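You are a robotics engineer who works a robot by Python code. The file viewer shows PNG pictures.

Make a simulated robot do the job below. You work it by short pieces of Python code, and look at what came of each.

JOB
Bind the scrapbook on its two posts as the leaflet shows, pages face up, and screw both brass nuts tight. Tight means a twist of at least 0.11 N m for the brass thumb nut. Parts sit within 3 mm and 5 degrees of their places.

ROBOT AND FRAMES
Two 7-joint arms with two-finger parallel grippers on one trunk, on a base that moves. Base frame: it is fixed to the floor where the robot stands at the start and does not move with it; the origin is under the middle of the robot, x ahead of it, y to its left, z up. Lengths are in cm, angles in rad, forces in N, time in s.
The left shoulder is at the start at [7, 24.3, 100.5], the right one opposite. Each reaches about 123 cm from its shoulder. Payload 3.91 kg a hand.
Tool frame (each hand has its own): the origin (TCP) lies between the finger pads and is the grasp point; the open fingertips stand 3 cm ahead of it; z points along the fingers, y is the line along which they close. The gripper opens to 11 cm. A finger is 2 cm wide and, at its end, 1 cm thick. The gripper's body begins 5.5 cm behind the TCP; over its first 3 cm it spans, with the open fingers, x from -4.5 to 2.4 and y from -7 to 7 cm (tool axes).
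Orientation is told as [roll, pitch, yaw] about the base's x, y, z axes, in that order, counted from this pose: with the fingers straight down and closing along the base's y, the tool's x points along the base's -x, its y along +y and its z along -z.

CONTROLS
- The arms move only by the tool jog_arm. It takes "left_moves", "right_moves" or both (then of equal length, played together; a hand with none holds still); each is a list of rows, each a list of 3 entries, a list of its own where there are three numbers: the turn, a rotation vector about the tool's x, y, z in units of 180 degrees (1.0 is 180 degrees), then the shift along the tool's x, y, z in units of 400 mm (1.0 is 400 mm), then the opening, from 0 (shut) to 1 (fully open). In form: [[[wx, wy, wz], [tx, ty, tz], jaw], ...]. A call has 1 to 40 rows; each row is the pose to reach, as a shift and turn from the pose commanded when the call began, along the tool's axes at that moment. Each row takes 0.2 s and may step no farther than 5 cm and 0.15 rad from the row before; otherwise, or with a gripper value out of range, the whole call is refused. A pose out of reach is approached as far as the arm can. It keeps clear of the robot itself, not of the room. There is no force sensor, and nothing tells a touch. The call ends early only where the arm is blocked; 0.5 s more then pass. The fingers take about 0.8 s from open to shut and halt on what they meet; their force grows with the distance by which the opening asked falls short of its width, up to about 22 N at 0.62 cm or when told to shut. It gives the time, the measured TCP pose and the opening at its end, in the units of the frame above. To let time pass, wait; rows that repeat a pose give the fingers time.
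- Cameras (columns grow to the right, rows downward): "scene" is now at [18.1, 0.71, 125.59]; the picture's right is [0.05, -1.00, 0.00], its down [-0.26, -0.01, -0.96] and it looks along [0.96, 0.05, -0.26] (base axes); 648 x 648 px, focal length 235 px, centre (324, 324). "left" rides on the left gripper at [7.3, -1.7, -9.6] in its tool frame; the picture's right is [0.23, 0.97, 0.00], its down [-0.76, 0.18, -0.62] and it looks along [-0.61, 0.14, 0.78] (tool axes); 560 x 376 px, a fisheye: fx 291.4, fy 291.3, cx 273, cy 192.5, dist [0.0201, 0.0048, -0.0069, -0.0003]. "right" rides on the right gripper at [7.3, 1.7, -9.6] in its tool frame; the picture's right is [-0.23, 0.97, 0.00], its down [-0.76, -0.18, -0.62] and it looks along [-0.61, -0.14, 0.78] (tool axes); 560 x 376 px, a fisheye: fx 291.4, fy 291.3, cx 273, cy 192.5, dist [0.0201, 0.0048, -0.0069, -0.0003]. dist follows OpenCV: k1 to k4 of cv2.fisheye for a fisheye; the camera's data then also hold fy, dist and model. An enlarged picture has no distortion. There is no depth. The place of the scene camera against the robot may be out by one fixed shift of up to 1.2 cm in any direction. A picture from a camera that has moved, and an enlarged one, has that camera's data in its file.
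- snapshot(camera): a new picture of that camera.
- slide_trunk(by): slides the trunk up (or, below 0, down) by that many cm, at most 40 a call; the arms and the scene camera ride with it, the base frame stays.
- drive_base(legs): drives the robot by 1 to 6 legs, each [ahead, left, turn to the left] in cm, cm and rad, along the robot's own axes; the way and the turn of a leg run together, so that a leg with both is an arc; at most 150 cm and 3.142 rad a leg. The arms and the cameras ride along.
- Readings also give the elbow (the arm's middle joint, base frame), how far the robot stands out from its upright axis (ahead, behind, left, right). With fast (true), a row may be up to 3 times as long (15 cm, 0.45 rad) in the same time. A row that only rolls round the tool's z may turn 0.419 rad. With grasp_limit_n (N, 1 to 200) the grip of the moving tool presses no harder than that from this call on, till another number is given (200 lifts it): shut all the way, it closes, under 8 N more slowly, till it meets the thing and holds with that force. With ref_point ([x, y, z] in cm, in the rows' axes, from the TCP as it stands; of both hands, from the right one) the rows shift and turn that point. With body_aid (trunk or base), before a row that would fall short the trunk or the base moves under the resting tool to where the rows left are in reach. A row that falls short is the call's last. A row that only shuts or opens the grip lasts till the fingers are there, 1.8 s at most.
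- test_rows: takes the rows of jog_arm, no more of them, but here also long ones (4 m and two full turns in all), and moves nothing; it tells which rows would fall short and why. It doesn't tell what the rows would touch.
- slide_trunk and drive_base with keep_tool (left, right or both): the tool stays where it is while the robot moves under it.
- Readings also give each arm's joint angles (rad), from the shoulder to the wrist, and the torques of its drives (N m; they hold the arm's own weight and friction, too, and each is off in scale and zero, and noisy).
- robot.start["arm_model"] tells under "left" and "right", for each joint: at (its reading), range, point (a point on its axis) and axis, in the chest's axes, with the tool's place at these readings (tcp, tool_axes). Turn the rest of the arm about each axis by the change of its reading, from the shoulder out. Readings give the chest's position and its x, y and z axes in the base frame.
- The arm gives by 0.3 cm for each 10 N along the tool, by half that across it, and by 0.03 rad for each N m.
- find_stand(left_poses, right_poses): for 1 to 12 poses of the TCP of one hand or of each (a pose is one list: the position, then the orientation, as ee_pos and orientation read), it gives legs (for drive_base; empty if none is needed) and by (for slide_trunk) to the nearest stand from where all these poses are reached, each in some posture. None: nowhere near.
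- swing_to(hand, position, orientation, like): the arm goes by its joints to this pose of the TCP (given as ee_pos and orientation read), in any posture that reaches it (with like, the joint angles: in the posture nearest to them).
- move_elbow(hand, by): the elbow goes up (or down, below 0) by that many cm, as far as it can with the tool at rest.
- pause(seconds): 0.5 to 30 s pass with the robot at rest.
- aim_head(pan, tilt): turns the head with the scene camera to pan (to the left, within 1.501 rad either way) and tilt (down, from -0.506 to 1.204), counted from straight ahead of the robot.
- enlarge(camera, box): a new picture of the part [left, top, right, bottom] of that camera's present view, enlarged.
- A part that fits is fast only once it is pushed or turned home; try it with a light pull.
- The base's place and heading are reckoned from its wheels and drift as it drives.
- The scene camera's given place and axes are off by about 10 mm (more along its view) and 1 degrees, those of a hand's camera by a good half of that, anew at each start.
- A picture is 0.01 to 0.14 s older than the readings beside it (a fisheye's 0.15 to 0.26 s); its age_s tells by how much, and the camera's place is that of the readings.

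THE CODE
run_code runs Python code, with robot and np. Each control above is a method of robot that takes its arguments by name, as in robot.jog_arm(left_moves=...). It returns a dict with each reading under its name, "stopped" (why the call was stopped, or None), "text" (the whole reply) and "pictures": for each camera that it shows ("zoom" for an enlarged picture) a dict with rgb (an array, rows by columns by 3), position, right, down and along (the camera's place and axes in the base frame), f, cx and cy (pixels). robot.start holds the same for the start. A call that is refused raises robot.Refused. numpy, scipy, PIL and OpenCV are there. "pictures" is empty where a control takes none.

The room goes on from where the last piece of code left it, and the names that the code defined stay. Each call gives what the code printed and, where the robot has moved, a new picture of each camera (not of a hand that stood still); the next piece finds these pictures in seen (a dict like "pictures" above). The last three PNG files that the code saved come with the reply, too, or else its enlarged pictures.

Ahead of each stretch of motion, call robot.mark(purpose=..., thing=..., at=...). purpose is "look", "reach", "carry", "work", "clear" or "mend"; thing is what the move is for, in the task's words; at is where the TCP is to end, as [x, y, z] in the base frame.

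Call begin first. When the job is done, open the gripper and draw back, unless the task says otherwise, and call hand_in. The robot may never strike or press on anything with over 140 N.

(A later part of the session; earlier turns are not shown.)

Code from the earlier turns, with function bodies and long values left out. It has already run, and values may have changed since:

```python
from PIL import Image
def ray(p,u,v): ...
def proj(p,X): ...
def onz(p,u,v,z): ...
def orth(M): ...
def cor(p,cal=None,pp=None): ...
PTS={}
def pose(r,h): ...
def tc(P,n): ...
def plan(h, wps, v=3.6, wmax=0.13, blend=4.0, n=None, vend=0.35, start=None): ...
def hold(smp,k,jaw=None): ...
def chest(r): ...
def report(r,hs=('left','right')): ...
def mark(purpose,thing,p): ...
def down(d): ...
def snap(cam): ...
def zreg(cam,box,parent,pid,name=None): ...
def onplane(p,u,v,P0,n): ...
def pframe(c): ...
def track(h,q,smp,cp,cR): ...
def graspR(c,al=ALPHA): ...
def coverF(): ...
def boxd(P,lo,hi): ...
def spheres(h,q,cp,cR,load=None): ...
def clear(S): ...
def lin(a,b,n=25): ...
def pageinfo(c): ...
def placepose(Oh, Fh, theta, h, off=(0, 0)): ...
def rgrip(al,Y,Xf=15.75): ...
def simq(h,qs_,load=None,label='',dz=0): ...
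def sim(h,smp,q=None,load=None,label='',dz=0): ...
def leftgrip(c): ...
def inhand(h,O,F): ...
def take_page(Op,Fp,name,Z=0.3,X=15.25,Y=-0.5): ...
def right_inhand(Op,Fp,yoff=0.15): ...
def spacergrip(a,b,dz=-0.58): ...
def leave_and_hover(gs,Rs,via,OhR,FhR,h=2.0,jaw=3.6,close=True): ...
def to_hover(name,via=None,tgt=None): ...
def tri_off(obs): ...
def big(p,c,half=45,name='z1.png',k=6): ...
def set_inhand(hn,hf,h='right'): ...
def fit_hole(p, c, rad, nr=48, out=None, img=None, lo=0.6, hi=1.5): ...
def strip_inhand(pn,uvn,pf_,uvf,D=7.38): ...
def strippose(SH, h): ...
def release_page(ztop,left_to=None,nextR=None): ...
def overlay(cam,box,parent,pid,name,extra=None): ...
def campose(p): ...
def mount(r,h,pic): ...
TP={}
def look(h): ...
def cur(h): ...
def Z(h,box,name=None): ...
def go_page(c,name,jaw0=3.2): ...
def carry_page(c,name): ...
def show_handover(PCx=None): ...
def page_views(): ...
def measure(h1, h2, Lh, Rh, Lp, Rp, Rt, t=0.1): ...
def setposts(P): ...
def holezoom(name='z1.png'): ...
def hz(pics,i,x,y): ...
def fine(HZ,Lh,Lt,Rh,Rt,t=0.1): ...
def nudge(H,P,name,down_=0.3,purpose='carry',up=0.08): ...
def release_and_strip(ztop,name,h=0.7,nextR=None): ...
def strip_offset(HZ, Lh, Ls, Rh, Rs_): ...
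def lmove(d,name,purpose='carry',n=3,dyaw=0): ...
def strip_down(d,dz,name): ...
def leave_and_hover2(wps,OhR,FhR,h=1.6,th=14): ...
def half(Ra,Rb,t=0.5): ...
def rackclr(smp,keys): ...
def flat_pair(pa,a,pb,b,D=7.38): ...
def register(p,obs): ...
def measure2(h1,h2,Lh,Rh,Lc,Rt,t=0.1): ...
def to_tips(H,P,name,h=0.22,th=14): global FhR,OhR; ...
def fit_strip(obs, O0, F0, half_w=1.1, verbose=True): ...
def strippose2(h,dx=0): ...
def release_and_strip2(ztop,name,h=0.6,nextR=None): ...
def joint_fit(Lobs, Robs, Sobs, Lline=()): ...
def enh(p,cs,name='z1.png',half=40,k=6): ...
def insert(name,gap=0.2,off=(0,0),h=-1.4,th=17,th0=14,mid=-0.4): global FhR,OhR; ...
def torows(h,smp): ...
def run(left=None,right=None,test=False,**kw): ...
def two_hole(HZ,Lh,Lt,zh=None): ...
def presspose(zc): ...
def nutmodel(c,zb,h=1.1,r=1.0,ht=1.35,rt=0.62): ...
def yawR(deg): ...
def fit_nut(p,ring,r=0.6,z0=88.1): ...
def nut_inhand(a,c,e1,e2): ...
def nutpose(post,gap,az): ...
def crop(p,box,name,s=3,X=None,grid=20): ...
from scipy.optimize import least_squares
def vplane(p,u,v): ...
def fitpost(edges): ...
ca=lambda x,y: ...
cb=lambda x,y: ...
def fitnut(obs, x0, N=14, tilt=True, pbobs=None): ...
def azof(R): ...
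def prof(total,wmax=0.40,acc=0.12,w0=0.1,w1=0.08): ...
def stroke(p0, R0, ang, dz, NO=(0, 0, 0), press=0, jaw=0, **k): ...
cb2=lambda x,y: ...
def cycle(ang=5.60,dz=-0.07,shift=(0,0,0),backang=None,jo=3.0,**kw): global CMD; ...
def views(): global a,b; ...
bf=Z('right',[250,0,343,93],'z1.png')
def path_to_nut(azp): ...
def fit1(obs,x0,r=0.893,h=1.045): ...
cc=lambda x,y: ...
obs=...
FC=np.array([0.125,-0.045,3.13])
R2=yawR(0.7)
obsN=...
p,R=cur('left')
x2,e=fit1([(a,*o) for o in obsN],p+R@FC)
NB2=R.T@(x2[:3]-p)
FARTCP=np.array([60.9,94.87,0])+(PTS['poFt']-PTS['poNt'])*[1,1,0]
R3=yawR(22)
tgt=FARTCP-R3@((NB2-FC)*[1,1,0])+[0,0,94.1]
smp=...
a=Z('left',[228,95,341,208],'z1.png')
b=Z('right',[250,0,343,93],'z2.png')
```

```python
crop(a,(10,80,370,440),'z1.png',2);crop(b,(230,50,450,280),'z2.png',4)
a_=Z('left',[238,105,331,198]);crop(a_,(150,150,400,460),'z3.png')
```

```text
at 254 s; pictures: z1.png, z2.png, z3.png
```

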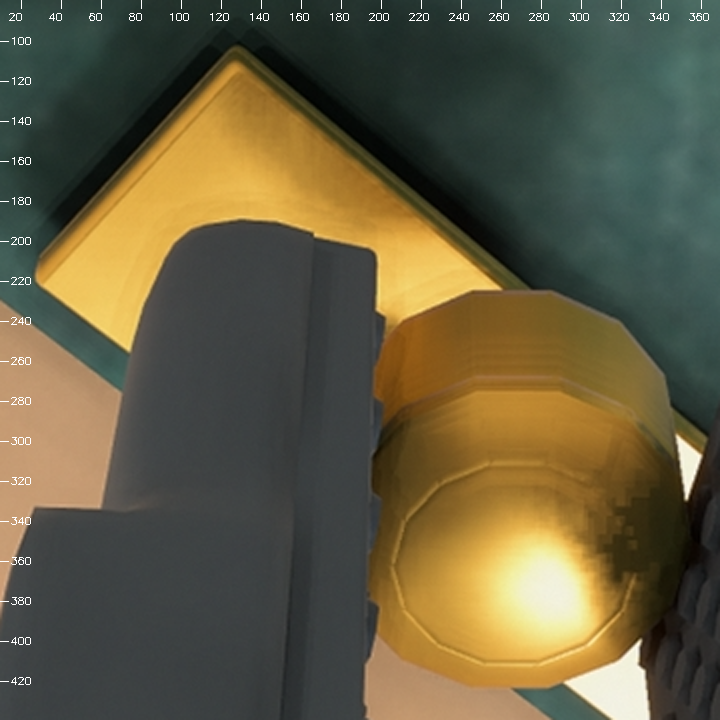

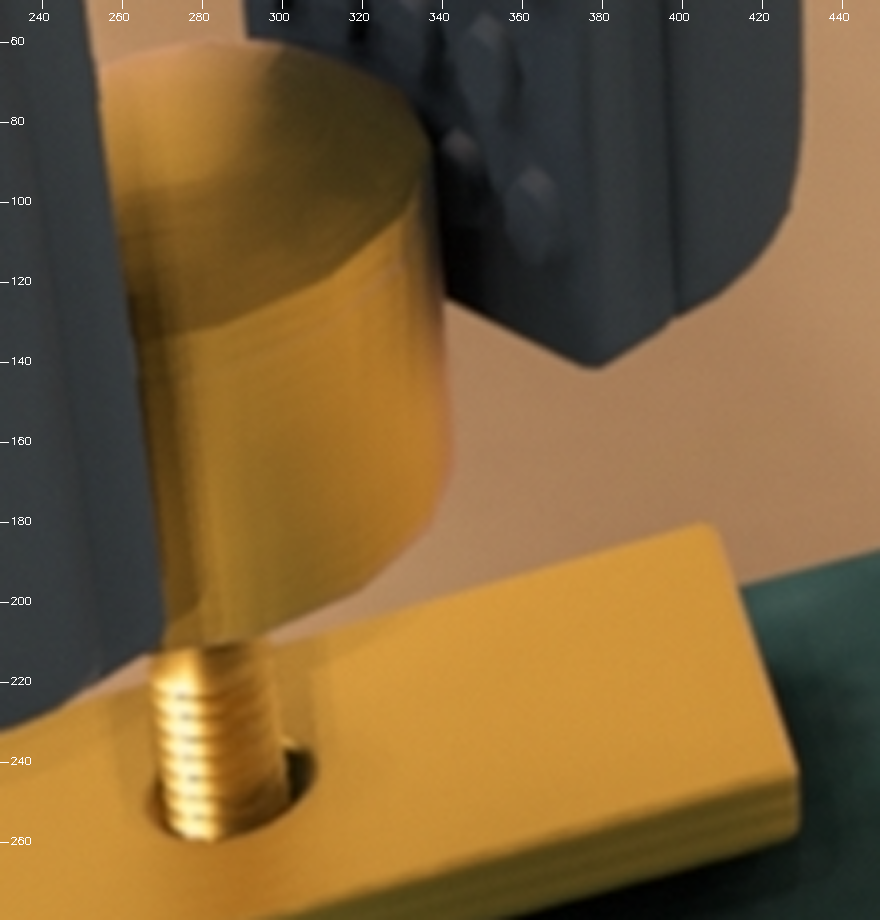

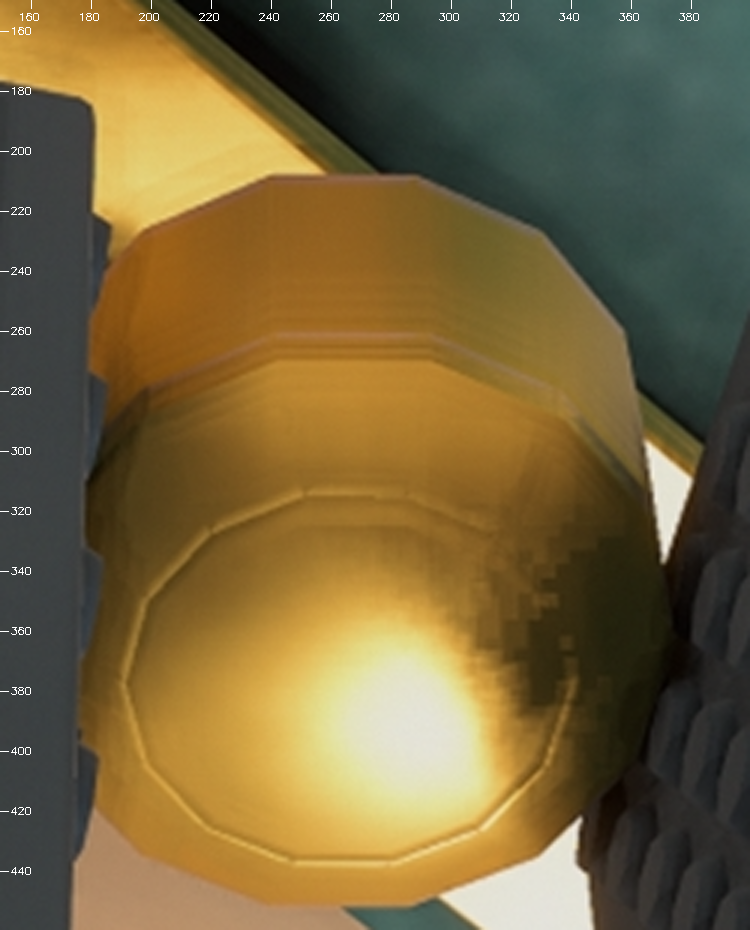

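```python
cA=lambda x,y:(10+x/2-.5,80+y/2-.5);cB=lambda x,y:(230+x/4-.5,50+y/4-.5)
def fitfar(nobs,cobs,postuv,x0):
    # x: nut(3),phase, corner1(3), corner2(2), right offset(2)
    def V(x,ring):
        an=x[3]+np.arange(14)*2*np.pi/14;return x[:3]+np.c_[0.893*np.cos(an),0.893*np.sin(an),np.full(14,ring*1.045)]
    off=lambda x,p:(x[9:11] if p['cam']=='right' else 0)
    def res(x):
        out=[]
        for p,ring,u,v in nobs:
            q=proj(cor(p),V(x,ring))-[u,v]+off(x,p);out+=list(q[np.argmin((q**2).sum(1))])
        for p,k,u,v in cobs: out+=list(2*(proj(cor(p),[x[4:7],np.r_[x[7:9],x[6]]][k])[0]-[u,v]+off(x,p)))
        return np.r_[out,x[9:11]*0.05]
    S=[least_squares(res,np.r_[x0,ph,63.3,104.5,89.2,61.1,104.8,0,0]) for ph in np.linspace(0,2*np.pi/14,6,endpoint=False)];s=min(S,key=lambda s:s.cost);x=s.x
    P=onz(cor(postuv[0]),*(np.array(postuv[1:])-x[9:11]),x[6]);return x,P,s.fun
nobs=[(a_,*o) for o in obsN if o[2]<0+400 and o[0]==0 or o[2]>400]+[(b,0,*cB(*q)) for q in[(360,592),(430,530),(453,470)]]+[(b,1,*cB(*q)) for q in[(330,275),(410,205),(215,328)]]
cobs=[(a,0,*cA(236,57)),(a,1,*cA(33,278)),(b,0,*cB(799,770)),(b,1,*cB(713,518))]
p,R=cur('left');x,P,f=fitfar(nobs,cobs,(b,*cB(224,790)),p+R@NB2);print(x,np.round(f,1));print('post',P,'nut-post',x[:3]-P,'in hand',R.T@(x[:3]-p))
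c1=x[4:6];c2=x[7:9];e=(c1-c2)/np.linalg.norm(c1-c2);n=np.array([-e[1],e[0]]);print('bar width',np.linalg.norm(c1-c2),'dir',np.degrees(np.arctan2(e[1],e[0])),'post from end mid',(P[:2]-(c1+c2)/2)@np.array([e,n]).T)
tip=onplane(cor(bf),281.3-.5-x[9],205.3-.5-x[10],P,np.array([1,-0.2,0]));print('tip',tip,tip-P)
```

```text
[ 62.252 102.064  90.986  -0.064  62.664 104.131  89.575  60.894 104.373   2.163  17.154] [ 0.9 -0.6  1.2 -0.5 -1.  -0.8 -1.  -1.5  0.1 -0.2 -1.3 -0.1 -0.8  0.6 -0.1  0.6  0.9  0.5  0.4  0.3 -0.6 -0.3 -0.7 -0.1 -0.3 -1.1 -0.7 -0.1 -2.4  1.8  1.6
 -1.5  0.6 -0.1 -0.2  1.2  0.2 -1.4  1.4  2.   0.1  0.9]
post [ 61.556 102.143  89.575] nut-post [ 0.697 -0.079  1.411] in hand [ 0.031 -0.036  3.132]
bar width 1.7866677582811388 dir -7.772066601257731 post from end mid [ 0.064 -2.12 ]
tip [ 61.54  102.064  90.292] [-0.016 -0.079  0.716]
at 254 s; pictures: none, as the robot has not moved
```

```python
p,R=cur('left');d=np.array([-0.72,0.07,-0.48]);tgt=p+d
smp=[(p+np.r_[d[:2]*[.4,.85,1,1][i],d[2]*((i+1)/4)**1.5],R,0) for i in range(4)]
mark('carry','second brass nut',tgt);run(left=smp);CMD=(tgt,R)
a=Z('left',[228,95,341,208]);b=Z('right',[250,0,343,93]);a_=Z('left',[238,105,331,198])
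crop(a,(10,80,370,440),'z1.png',2);crop(b,(230,50,450,280),'z2.png',4)
```

```text
left cam-pose [ 61.522 101.914  93.523] err [-0.005 -0.16  -0.114] [-0.017  0.043 -0.02 ]
t 255.4 stopped None chest z 122.38
left p [ 61.82  102.118  93.59 ] z [-0.004  0.003 -1.   ] x [ 0.929  0.369 -0.003] grip 1.74 
   q [ 1.44   0.386 -1.536  1.379 -1.698  1.529  0.007] sw -0.06 clr 22.4 elb [ 16.471  79.813 115.856] tq [42.33 -4.07 23.57 -5.81 -0.15 -0.46  0.46]
at 255 s; pictures: scene, left, z1.png, z2.png
```

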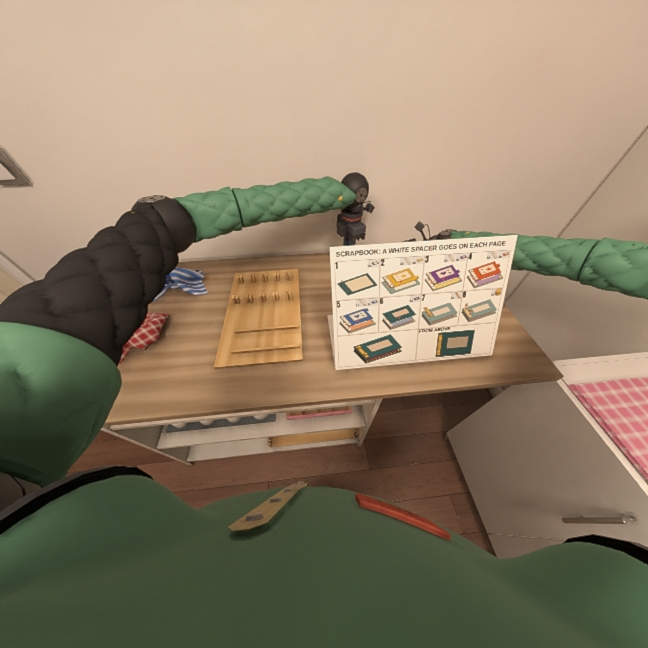

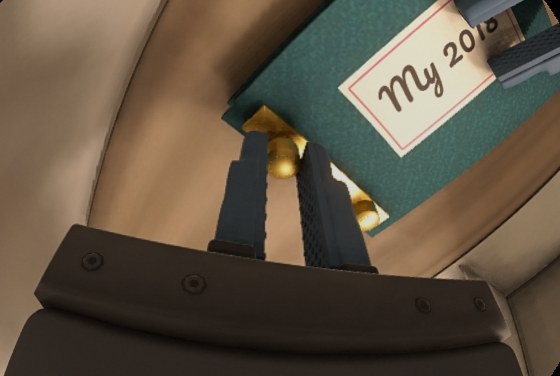

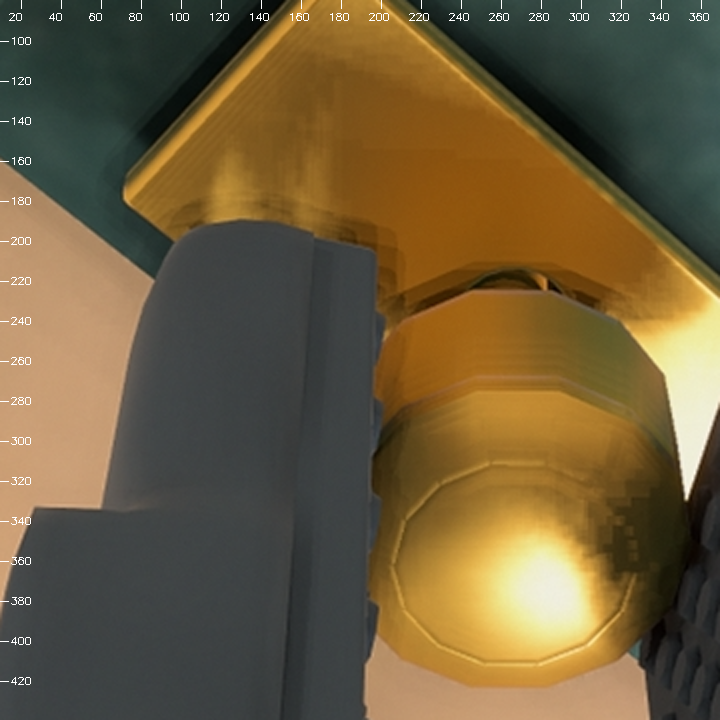

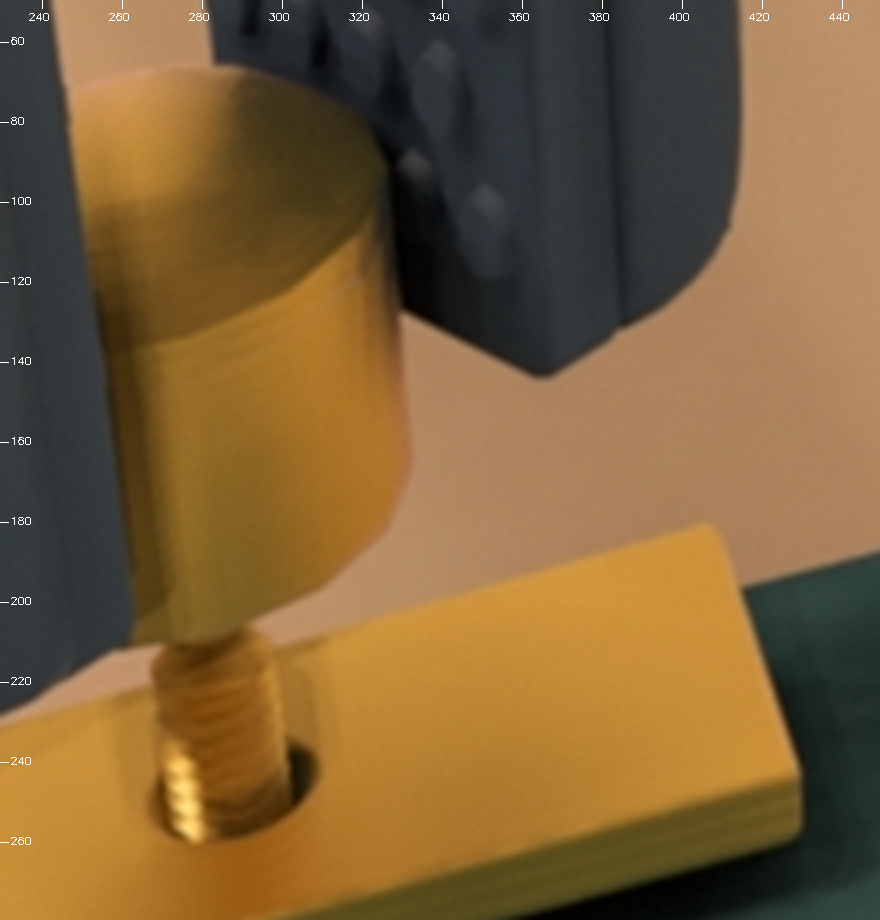

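```python
crop(a,(50,30,350,260),'z1.png',3);crop(a_,(150,150,400,460),'z2.png')
```

```text
at 255 s; pictures: z1.png, z2.png
```

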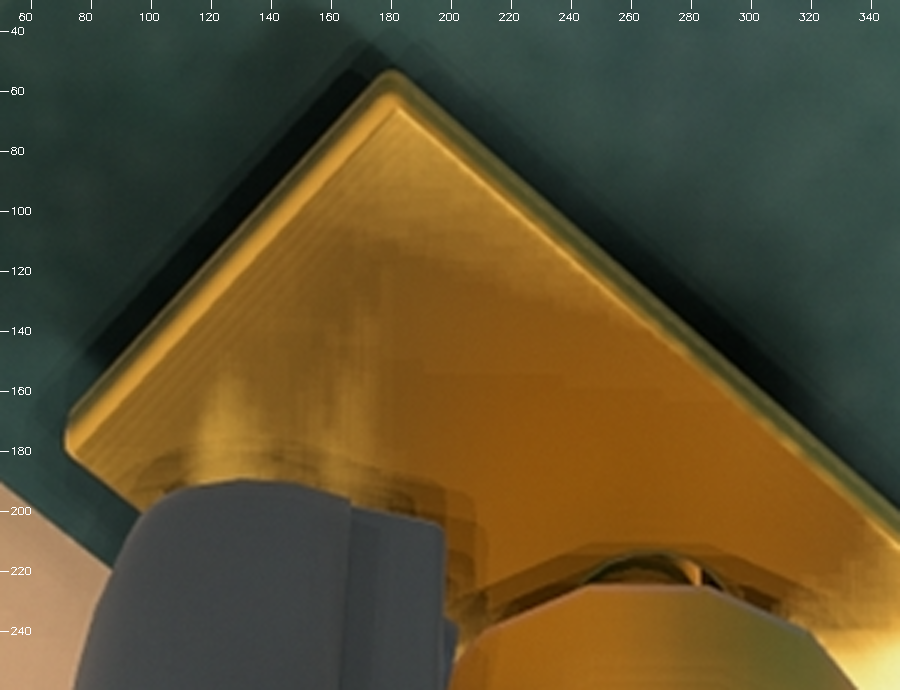

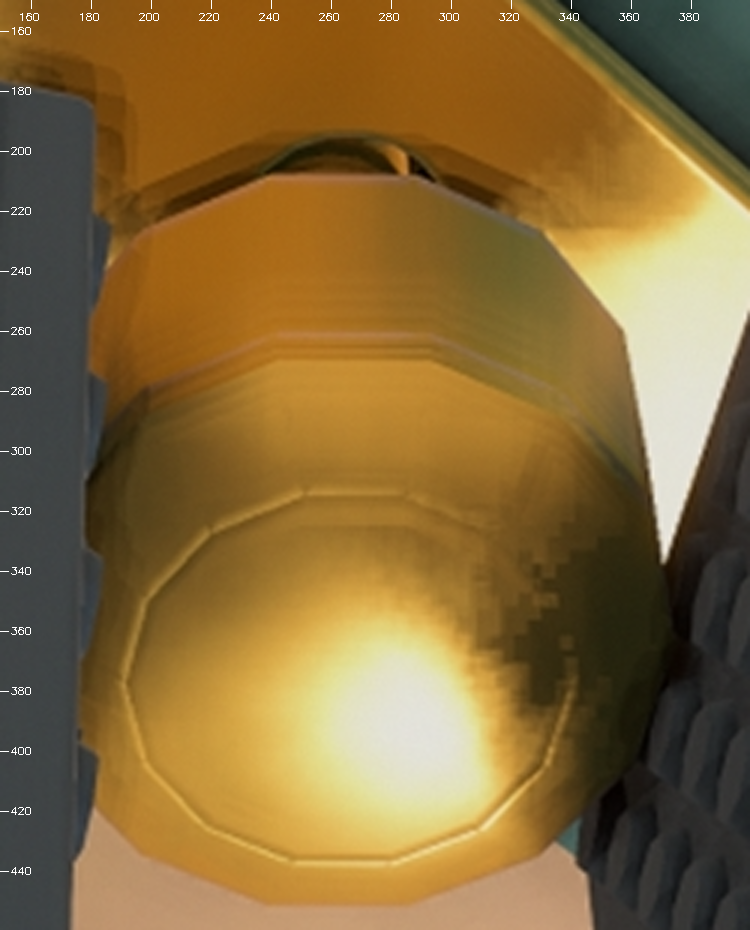

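```python
cA3=lambda x,y:(50+x/3-.5,30+y/3-.5)
nobs=[(a_,*o) for o in obsN if o[0]==0 or o[2]>400]+[(b,0,*cB(*q)) for q in[(322,587),(388,530),(412,468)]]+[(b,1,*cB(*q)) for q in[(290,292),(365,222),(180,342)]]
cobs=[(a,0,*cA3(394,94)),(a,1,*cA3(62,448)),(b,0,*cB(801,772)),(b,1,*cB(715,520))]
p,R=cur('left');x,P,f=fitfar(nobs,cobs,(b,*cB(226,792)),p+R@NB2);print(x,np.round(f,1));print('post',P,'nut-post',x[:3]-P,'in hand',R.T@(x[:3]-p))
c1=x[4:6];c2=x[7:9];e=(c1-c2)/np.linalg.norm(c1-c2);n=np.array([-e[1],e[0]]);print('bar width',np.linalg.norm(c1-c2),'dir',np.degrees(np.arctan2(e[1],e[0])),'post from end mid',(P[:2]-(c1+c2)/2)@np.array([e,n]).T)
P2=onz(cor(a_),*ca(329,228),x[6]);print('post by left',P2,'nut-post',x[:3]-P2,'hole',(onz(cor(a_),*ca(350,225),x[6])[:2]-(c1+c2)/2)@np.array([e,n]).T)
```

```text
[ 61.51  101.96   90.363  -0.065  62.83  103.941  89.381  61.06  104.19    8.864  -4.609] [ 1.3 -0.1  1.5  0.  -0.7 -0.2 -0.9 -0.9  0.   0.3 -1.4  0.  -0.9  0.7 -0.   0.6  1.1  0.4  0.7  0.3  0.1  0.2  0.3 -0.2  0.3 -0.2  0.1 -0.2 -1.1  2.3  2.4
 -1.5 -0.4 -1.2  0.1  0.6 -2.  -1.   0.9  0.7  0.4 -0.2]
post [ 61.739 101.953  89.381] nut-post [-0.229  0.007  0.982] in hand [ 0.012 -0.029  3.16 ]
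bar width 1.7868058101962903 dir -8.000918503009439 post from end mid [ 0.09  -2.121]
post by left [ 61.656 102.08   89.381] nut-post [-0.146 -0.12   0.982] hole [ 0.04  -2.046]
at 255 s; pictures: none, as the robot has not moved
```

```python
def fitfar2(nobs,cobs,x0,w=(1,1,3)):
    def V(x,ring):
        an=x[3]+np.arange(14)*2*np.pi/14;return x[:3]+np.c_[0.893*np.cos(an),0.893*np.sin(an),np.full(14,ring*1.045)]
    off=lambda x,p:(x[9:11] if p['cam']=='right' else 0)
    def res(x):
        out=[]
        for p,ring,u,v in nobs:
            q=proj(cor(p),V(x,ring))-[u,v]+off(x,p);out+=list(q[np.argmin((q**2).sum(1))])
        for p,k,u,v in cobs: out+=list(w[k]*(proj(cor(p),[x[4:7],np.r_[x[7:9],x[6]],np.r_[x[11:13],x[6]]][k])[0]-[u,v]+off(x,p)))
        return np.r_[out,x[9:11]*0.05]
    S=[least_squares(res,np.r_[x0,ph,63.3,104.5,89.2,61.1,104.8,0,0,61.7,102]) for ph in np.linspace(0,2*np.pi/14,6,endpoint=False)];s=min(S,key=lambda s:s.cost);x=s.x
    return x,np.r_[x[11:13],x[6]],s.fun
for w in[(1,1,3),(0.01,0.01,3),(2,2,2)]:
    x,P,f=fitfar2(nobs,cobs+[(a_,2,*ca(329,228)),(b,2,*cB(226,792))],p+R@NB2,w);print(x[:3]-P,x[9:11],np.round(f[-16:],1))
im=crop(b,(230,50,450,280),'z2.png',4,[(np.array([P+[0,0,z] for z in np.arange(0,2.3,.1)])+0,(255,255,255))])
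```

```text
[-0.101 -0.074  1.072] [ 5.737 -2.857] [ 0.7 -2.2 -2.8 -1.4 -2.4 -0.4 -3.6  3.5 -2.1  4.2  2.2  2.1  4.7 -1.5  0.3 -0.1]
[-0.091 -0.072  1.087] [ 4.94  -1.605] [ 0.5 -2.2 -0.  -0.  -0.  -0.  -0.   0.  -0.   0.1  0.8  1.7  3.2  1.1  0.2 -0.1]
[-0.127 -0.082  1.024] [ 7.956 -5.01 ] [ 1.7 -1.8 -2.6 -1.8 -1.9  0.1 -4.1  2.5 -1.2  3.9  4.2  2.3  6.5 -5.7  0.4 -0.3]
at 255 s; pictures: z2.png
```

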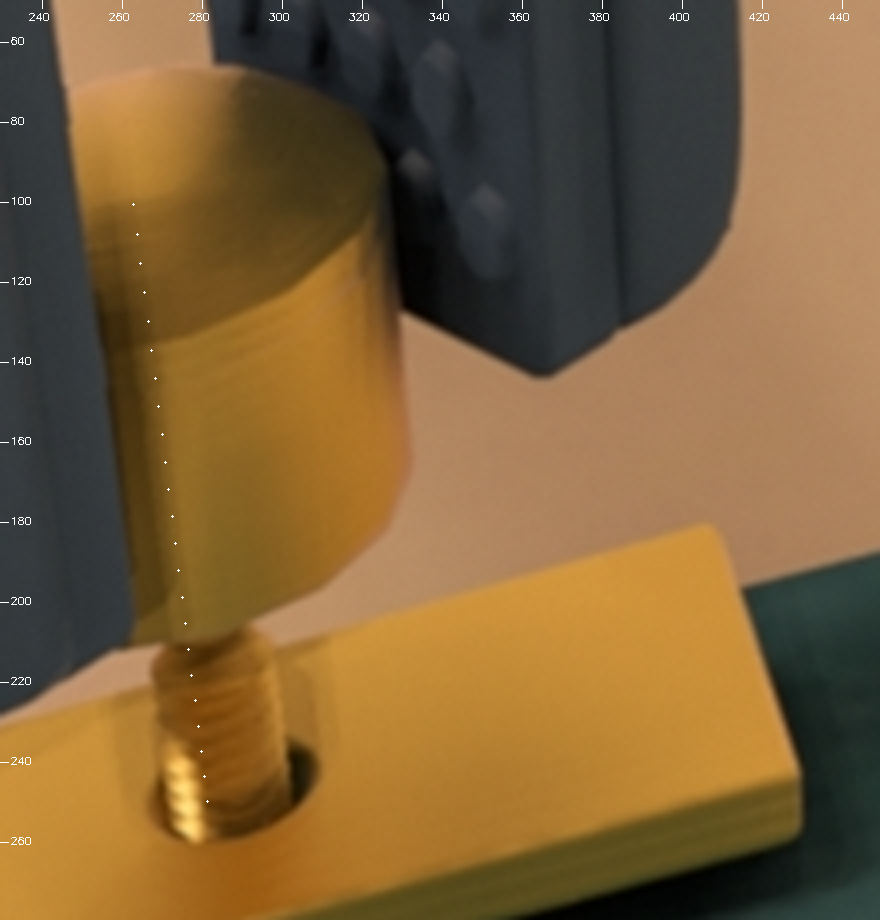

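```python
p,R=cur('left');d=np.array([0.11,0.075,-0.80]);tgt=p+d
smp=[(p+np.r_[d[:2]*[.7,1,1,1,1,1][i],d[2]*[.04,.14,.32,.55,.8,1][i]],R,0) for i in range(6)]
mark('carry','second brass nut',tgt);run(left=smp);CMD=(tgt,R)
a=Z('left',[228,95,341,208]);b=Z('right',[250,0,343,93]);a_=Z('left',[238,105,331,198])
crop(a,(10,80,370,440),'z1.png',2);crop(b,(230,70,450,300),'z2.png',4)
```

```text
left cam-pose [ 61.616 102.187  92.764] err [-0.016  0.198  0.04 ] [-0.06  -0.038 -0.027]
t 257.1 stopped None chest z 122.38
left p [ 61.805 102.424  92.82 ] z [-0.005 -0.001 -1.   ] x [ 0.929  0.371 -0.005] grip 1.74 
   q [ 1.435  0.38  -1.539  1.367 -1.702  1.524  0.003] sw -0.06 clr 22.4 elb [ 16.765  79.773 115.59 ] tq [43.56 -4.17 27.09 -6.37 -0.05 -1.66  0.28]
at 257 s; pictures: scene, left, z1.png, z2.png
```

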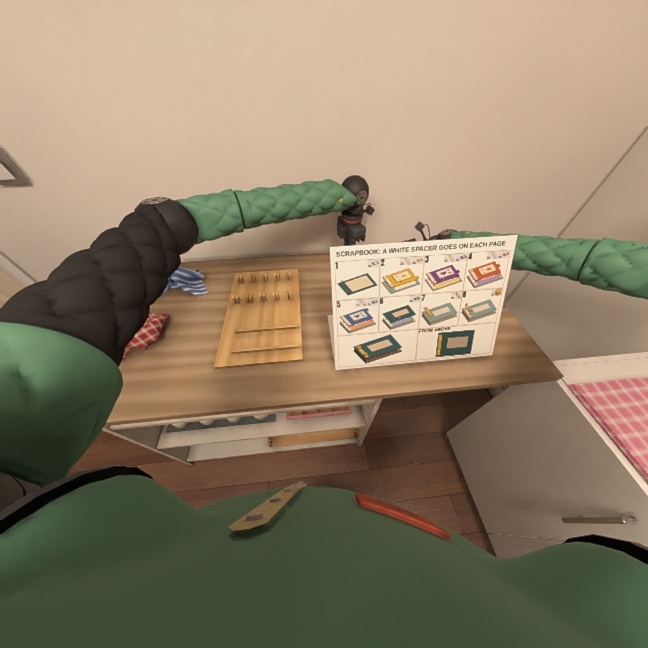

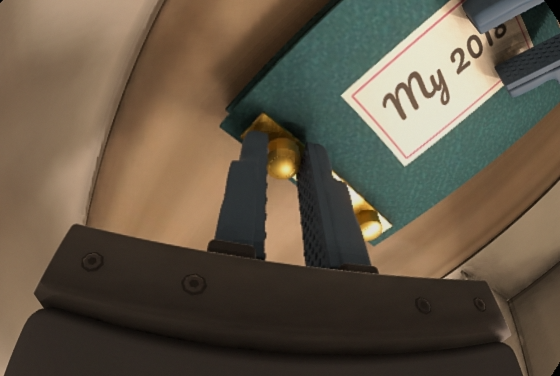

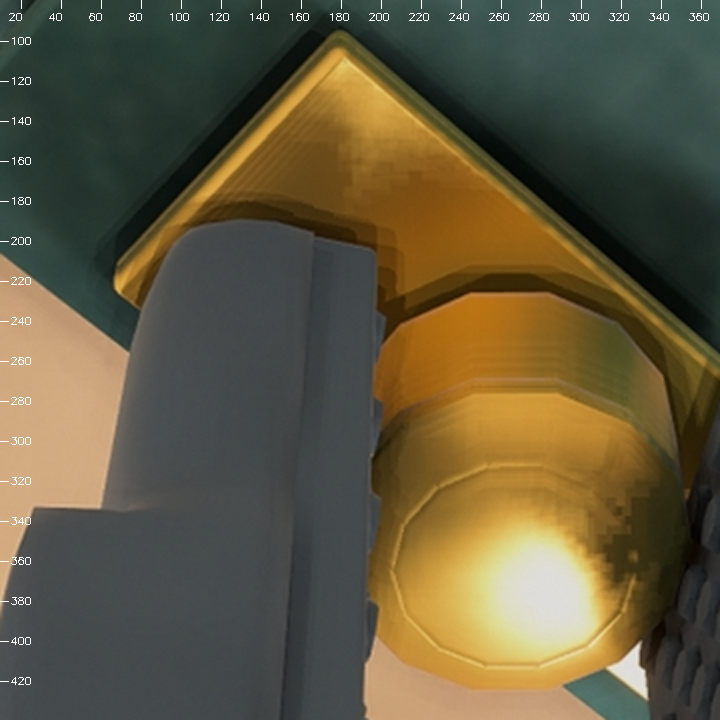

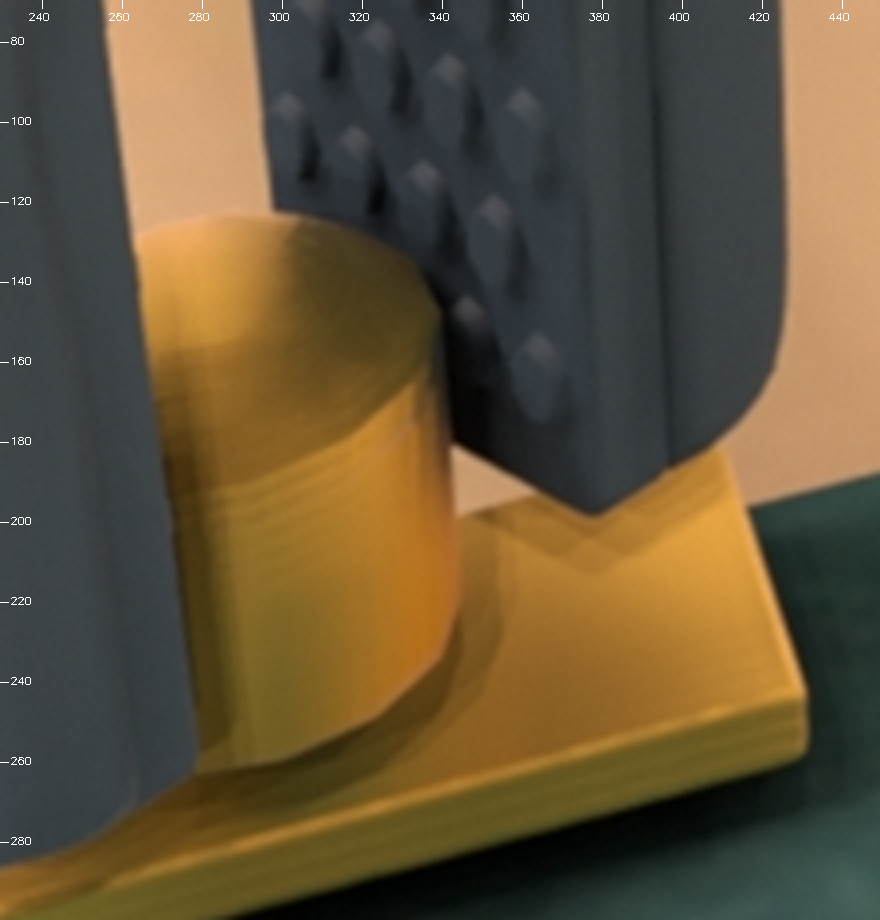

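```python
p,R=CMD;TP['left']=CMD
smp=stroke(p,R,2.97,-0.05,(-0.11,0.01,0),press=0.25,wmax=0.30,acc=0.06,w0=0.04);print(len(smp));sim('left',smp)
mark('work','second brass nut',smp[-1][0]);run(left=smp);CMD=smp[-1][:2]
def views2():
    global a,b
    a=Z('left',[238,105,331,198]);b=Z('right',[250,0,343,93])
    crop(a,(150,150,400,460),'z1.png');crop(b,(230,90,450,320),'z2.png',4)
views2()
```

```text
14
 left 14 [leaf,wall,shelf,rack,table] [17.798  1.232 73.512  7.55   3.024]   sw 0.02 lim 0.03 q [ 1.474  0.379 -1.628  1.357 -1.645  1.46  -2.97 ]
left cam-pose [ 61.81  102.296  92.585] err [0.365 0.423 0.162] [-0.302 -0.311  0.123]
t 260.3 stopped None chest z 122.38
left p [ 61.652 102.313  92.55 ] z [ 0.001  0.003 -1.   ] x [-0.852 -0.524 -0.002] grip 1.73 
   q [ 1.475  0.387 -1.609  1.377 -1.653  1.471 -2.958] sw 0.01 clr 22.5 elb [ 16.464  79.968 117.385] tq [41.53 -4.67 26.42 -5.49  0.17 -0.27  0.26]
at 260 s; pictures: scene, left, z1.png, z2.png
```

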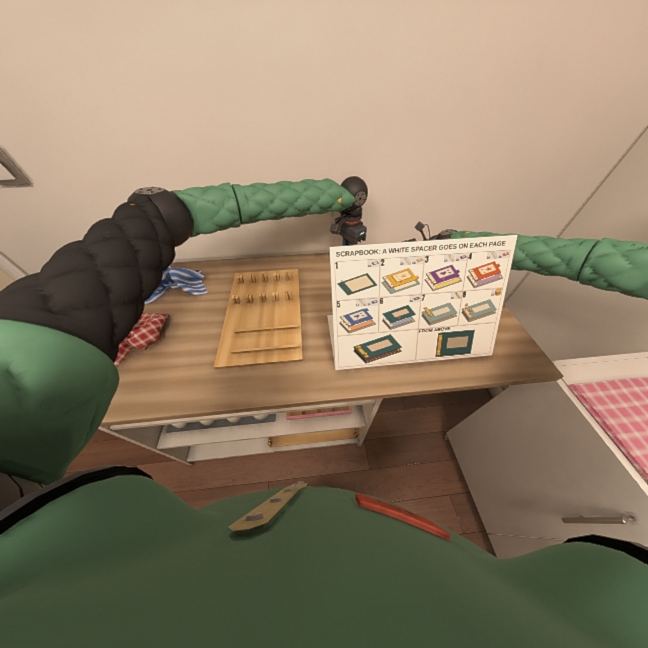

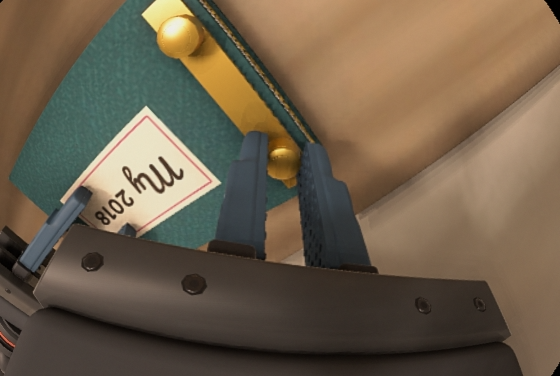

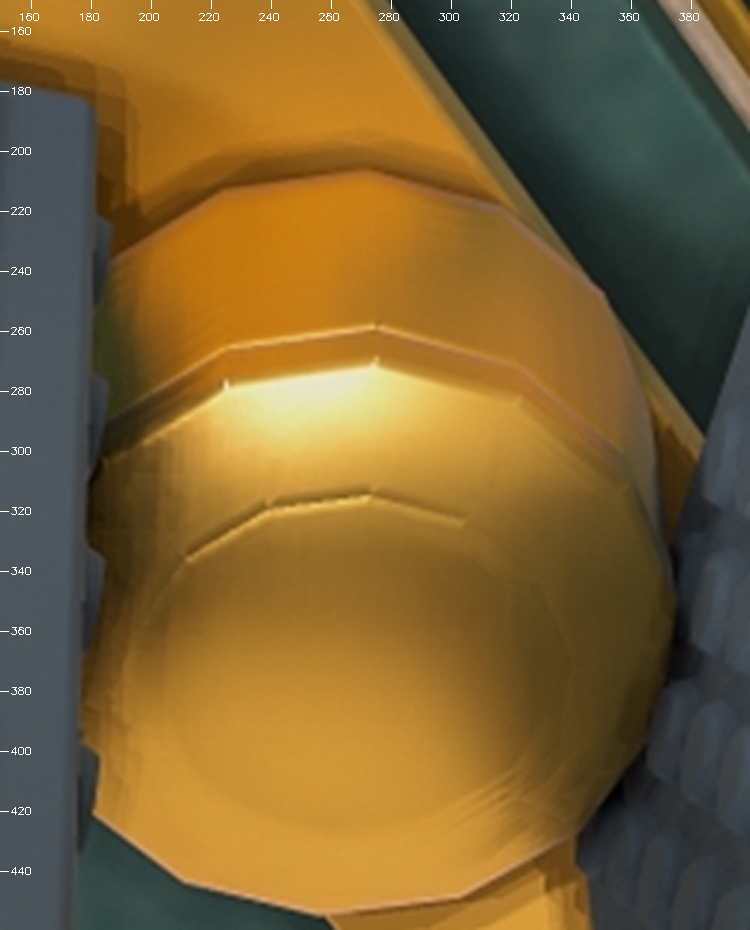

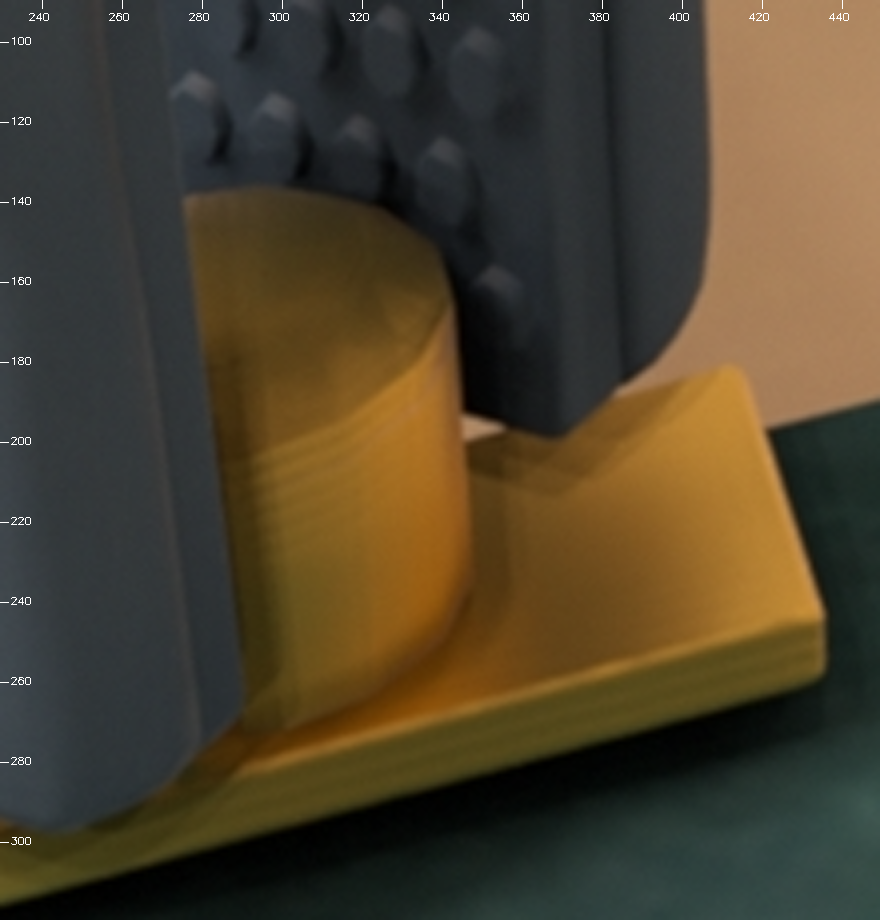

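```python
s1=Z('left',[135,0,265,130],'z1.png');s2=Z('left',[215,50,325,160],'z2.png');s3=Z('right',[170,0,345,95],'z3.png')
```

```text
at 260 s; pictures: z1.png, z2.png, z3.png
```

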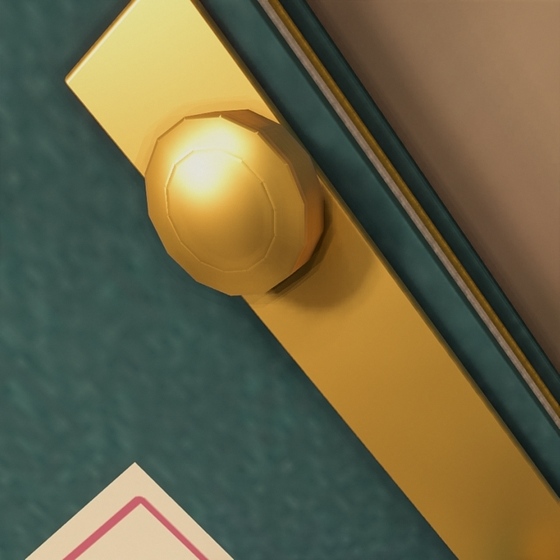

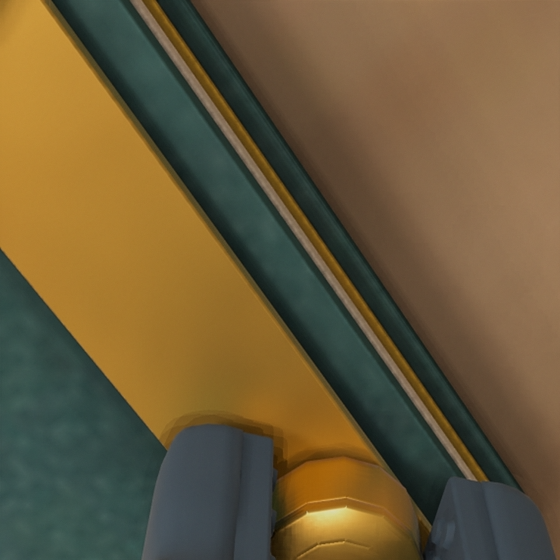

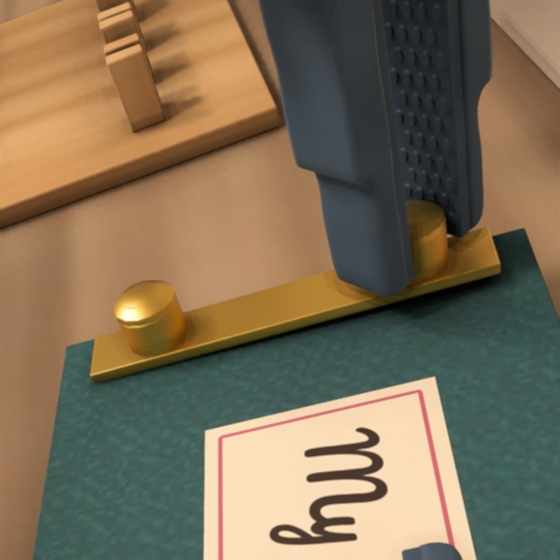

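```python
from scipy.ndimage import map_coordinates,gaussian_filter
def edge(p,A,B,fn,sign=0,w=4,n=25,sig=0.8):
    im=gaussian_filter(fn(p['rgb'].astype(float)),sig);A=np.array(A,float);B=np.array(B,float);d=(B-A)/np.linalg.norm(B-A);nn=np.array([-d[1],d[0]]);out=[]
    s=np.arange(-w,w+.01,0.1)
    for t in np.linspace(0,1,n):
        c=A+(B-A)*t;v=0
        for k in(-2,-1,0,1,2):
            q=c+d*k+s[:,None]*nn;v=v+map_coordinates(im,[q[:,1],q[:,0]],order=3,mode='nearest')
        g=np.gradient(v);g=np.abs(g) if sign==0 else g*sign;out.append(c+nn*s[np.argmax(g)])
    return np.array(out)
def plane_of(items):
    D=[];o=None
    for p,pts in items:
        for u,v in pts: o,d=ray(cor(p),u,v);D.append(d)
    D=np.array(D);n=np.linalg.svd(D)[2][-1];return o,n,np.abs(D@n).max()*1750
def line2(p1,p2,ws=(94.9,102.3)):
    return np.array([np.linalg.solve([p1[1],p2[1],[0,1,0]],[p1[1]@p1[0],p2[1]@p2[0],w]) for w in ws])
red=lambda im:im[...,0]
rb=lambda im:im[...,0]-im[...,2]
n1=Z('right',[165,2,258,95]);n2=Z('right',[250,0,343,93]);n3=Z('right',[205,2,298,95])
Image.fromarray(np.hstack([n1['rgb'],n2['rgb']])).save('z1.png');crop(s2,(60,0,300,240),'z2.png',4)
```

```text
at 260 s; pictures: z1.png, z2.png
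```

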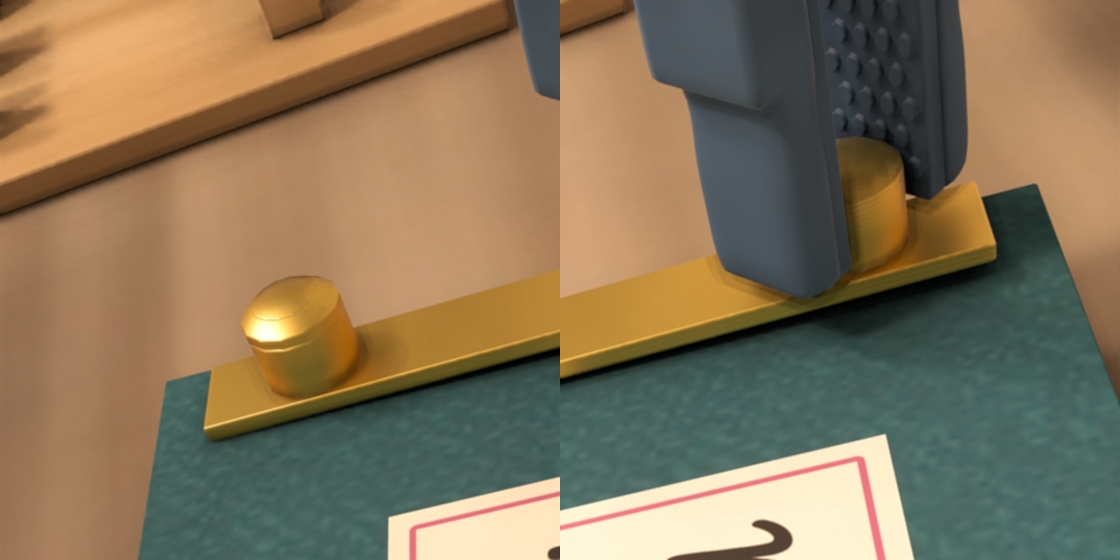

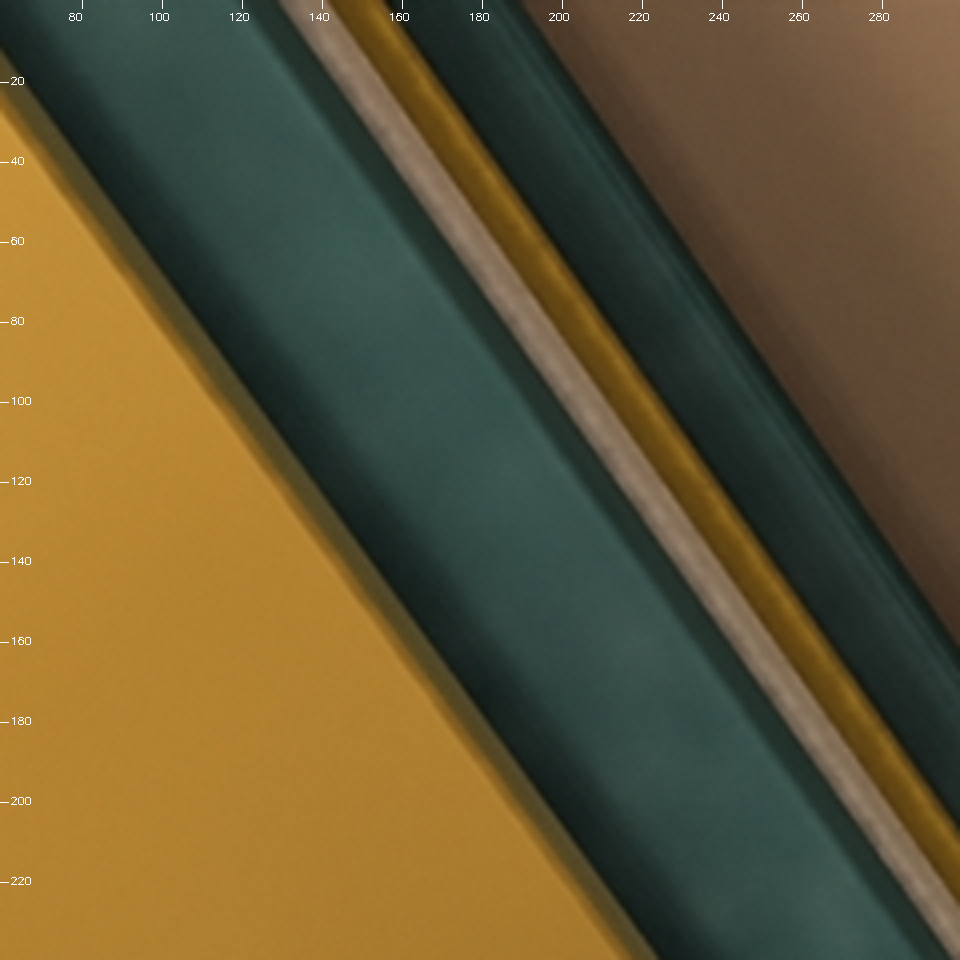

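```python
gr=lambda im:im[...,1];bl=lambda im:im[...,2]
# bar, edge on the page side
pL=plane_of([(s1,edge(s1,(75,93),(135,165),red)),(s1,edge(s1,(255,312),(440,548),red)),(s2,edge(s2,(6,256),(150,428),red))])
pR=plane_of([(n1,edge(n1,(215,428),(255,417),gr,w=4,sign=-1)),(n1,edge(n1,(380,381),(550,334),gr,w=4,sign=-1)),(n2,edge(n2,(8,359),(170,315),gr,w=4,sign=-1)),(n2,edge(n2,(360,265),(425,247),gr,w=4,sign=-1))])
print('bar +u top',pL[2],pR[2]);print(line2(pL,pR))
pL=plane_of([(s2,edge(s2,(70,37),(340,408),red,w=4)),(s1,edge(s1,(350,208),(540,443),red,w=3))])
pR=plane_of([(n1,edge(n1,(218,365),(245,358),bl)),(n1,edge(n1,(365,324),(550,273),bl)),(n2,edge(n2,(8,295),(140,258),bl)),(n2,edge(n2,(398,187),(412,183),bl,n=5))])
print('bar -u top',pL[2],pR[2]);print(line2(pL,pR))
pL=plane_of([(s2,edge(s2,(126,8),(440,455),gr,w=3))])
pR=plane_of([(n1,edge(n1,(173,380),(205,372),red)),(n2,edge(n2,(430,196),(470,185),red))])
print('cover spine top',pL[2],pR[2]);print(line2(pL,pR))
```

```text
bar +u top 15.158026812902822 0.6394557912165261
[[ 61.503  94.9    89.123]
 [ 62.805 102.3    89.444]]
bar -u top 29.825525422853715 0.29053514142797626
[[ 59.581  94.9    89.063]
 [ 60.948 102.3    89.419]]
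cover spine top 0.47409079591368064 0.0867853713068022
[[ 59.217  94.9    88.777]
 [ 60.483 102.3    88.918]]
at 260 s; pictures: none, as the robot has not moved
```

```python
pR1=plane_of([(n1,edge(n1,(215,428),(255,417),gr,w=4,sign=-1)),(n1,edge(n1,(380,381),(550,334),gr,w=4,sign=-1)),(n2,edge(n2,(8,359),(170,315),gr,w=4,sign=-1)),(n2,edge(n2,(360,265),(425,247),gr,w=4,sign=-1))])
pR2=plane_of([(n1,edge(n1,(218,365),(245,358),bl)),(n1,edge(n1,(365,324),(550,273),bl)),(n2,edge(n2,(8,295),(140,258),bl)),(n2,edge(n2,(398,187),(412,183),bl,n=5))])
pR3=plane_of([(n1,edge(n1,(173,380),(205,372),red)),(n2,edge(n2,(430,196),(470,185),red))])
for nm,pl_,pr_ in[('bar+ s1',plane_of([(s1,edge(s1,(75,93),(135,165),red)),(s1,edge(s1,(255,312),(440,548),red))]),pR1),('bar+ s2',plane_of([(s2,edge(s2,(6,256),(150,428),red))]),pR1),('bar- s2',plane_of([(s2,edge(s2,(70,37),(340,408),red,w=4))]),pR2),('cover s2',plane_of([(s2,edge(s2,(126,8),(440,455),gr,w=3))]),pR3),('cover s1',plane_of([(s1,edge(s1,(258,8),(550,420),gr,w=4))]),pR3)]:
    L=line2(pl_,pr_);print(nm,round(pl_[2],1),L.ravel(),'rise',round(L[1,2]-L[0,2],3),'yaw',round(np.degrees(np.arctan2(L[1,0]-L[0,0],7.4)),2))
print(s1['position'],s2['position'],s1['along'],s2['along'],s1['f'],s2['f'])
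```

```text
bar+ s1 13.1 [ 61.505  94.9    89.124  62.827 102.3    89.457] rise 0.333 yaw 10.12
bar+ s2 0.2 [ 61.505  94.9    89.124  62.789 102.3    89.435] rise 0.311 yaw 9.84
bar- s2 1.5 [ 59.712  94.9    89.136  60.966 102.3    89.429] rise 0.293 yaw 9.62
cover s2 0.5 [ 59.217  94.9    88.777  60.483 102.3    88.918] rise 0.141 yaw 9.71
cover s1 0.1 [ 59.151  94.9    88.74   60.422 102.3    88.884] rise 0.144 yaw 9.75
[ 56.243  96.901 102.14 ] [ 56.243  96.901 102.14 ] [ 0.444  0.44  -0.78 ] [ 0.444  0.44  -0.78 ] 897.9 1319.4
at 260 s; pictures: none, as the robot has not moved
```

```python
b_prev=b
p,R=CMD;cycle(ang=3.0,dz=-0.04,shift=R@np.array([-0.10,0.0,0])+[0,-0.02,0.03]);views2()
```

```text
23 rows
left cam-pose [ 61.942 102.4    92.525] err [0.412 0.495 0.112] [-0.255 -0.163  0.113]
t 266.3 stopped None chest z 122.13
left p [ 61.797 102.258  92.53 ] z [ 0.002  0.001 -1.   ] x [-0.852 -0.524 -0.002] grip 1.74 
   q [ 1.478  0.386 -1.611  1.377 -1.649  1.473 -2.958] sw 0.01 clr 22.5 elb [ 16.741  80.05  117.243] tq [41.91 -5.94 25.08 -5.83  0.66 -0.04  0.16]
at 266 s; pictures: scene, z1.png, z2.png
```

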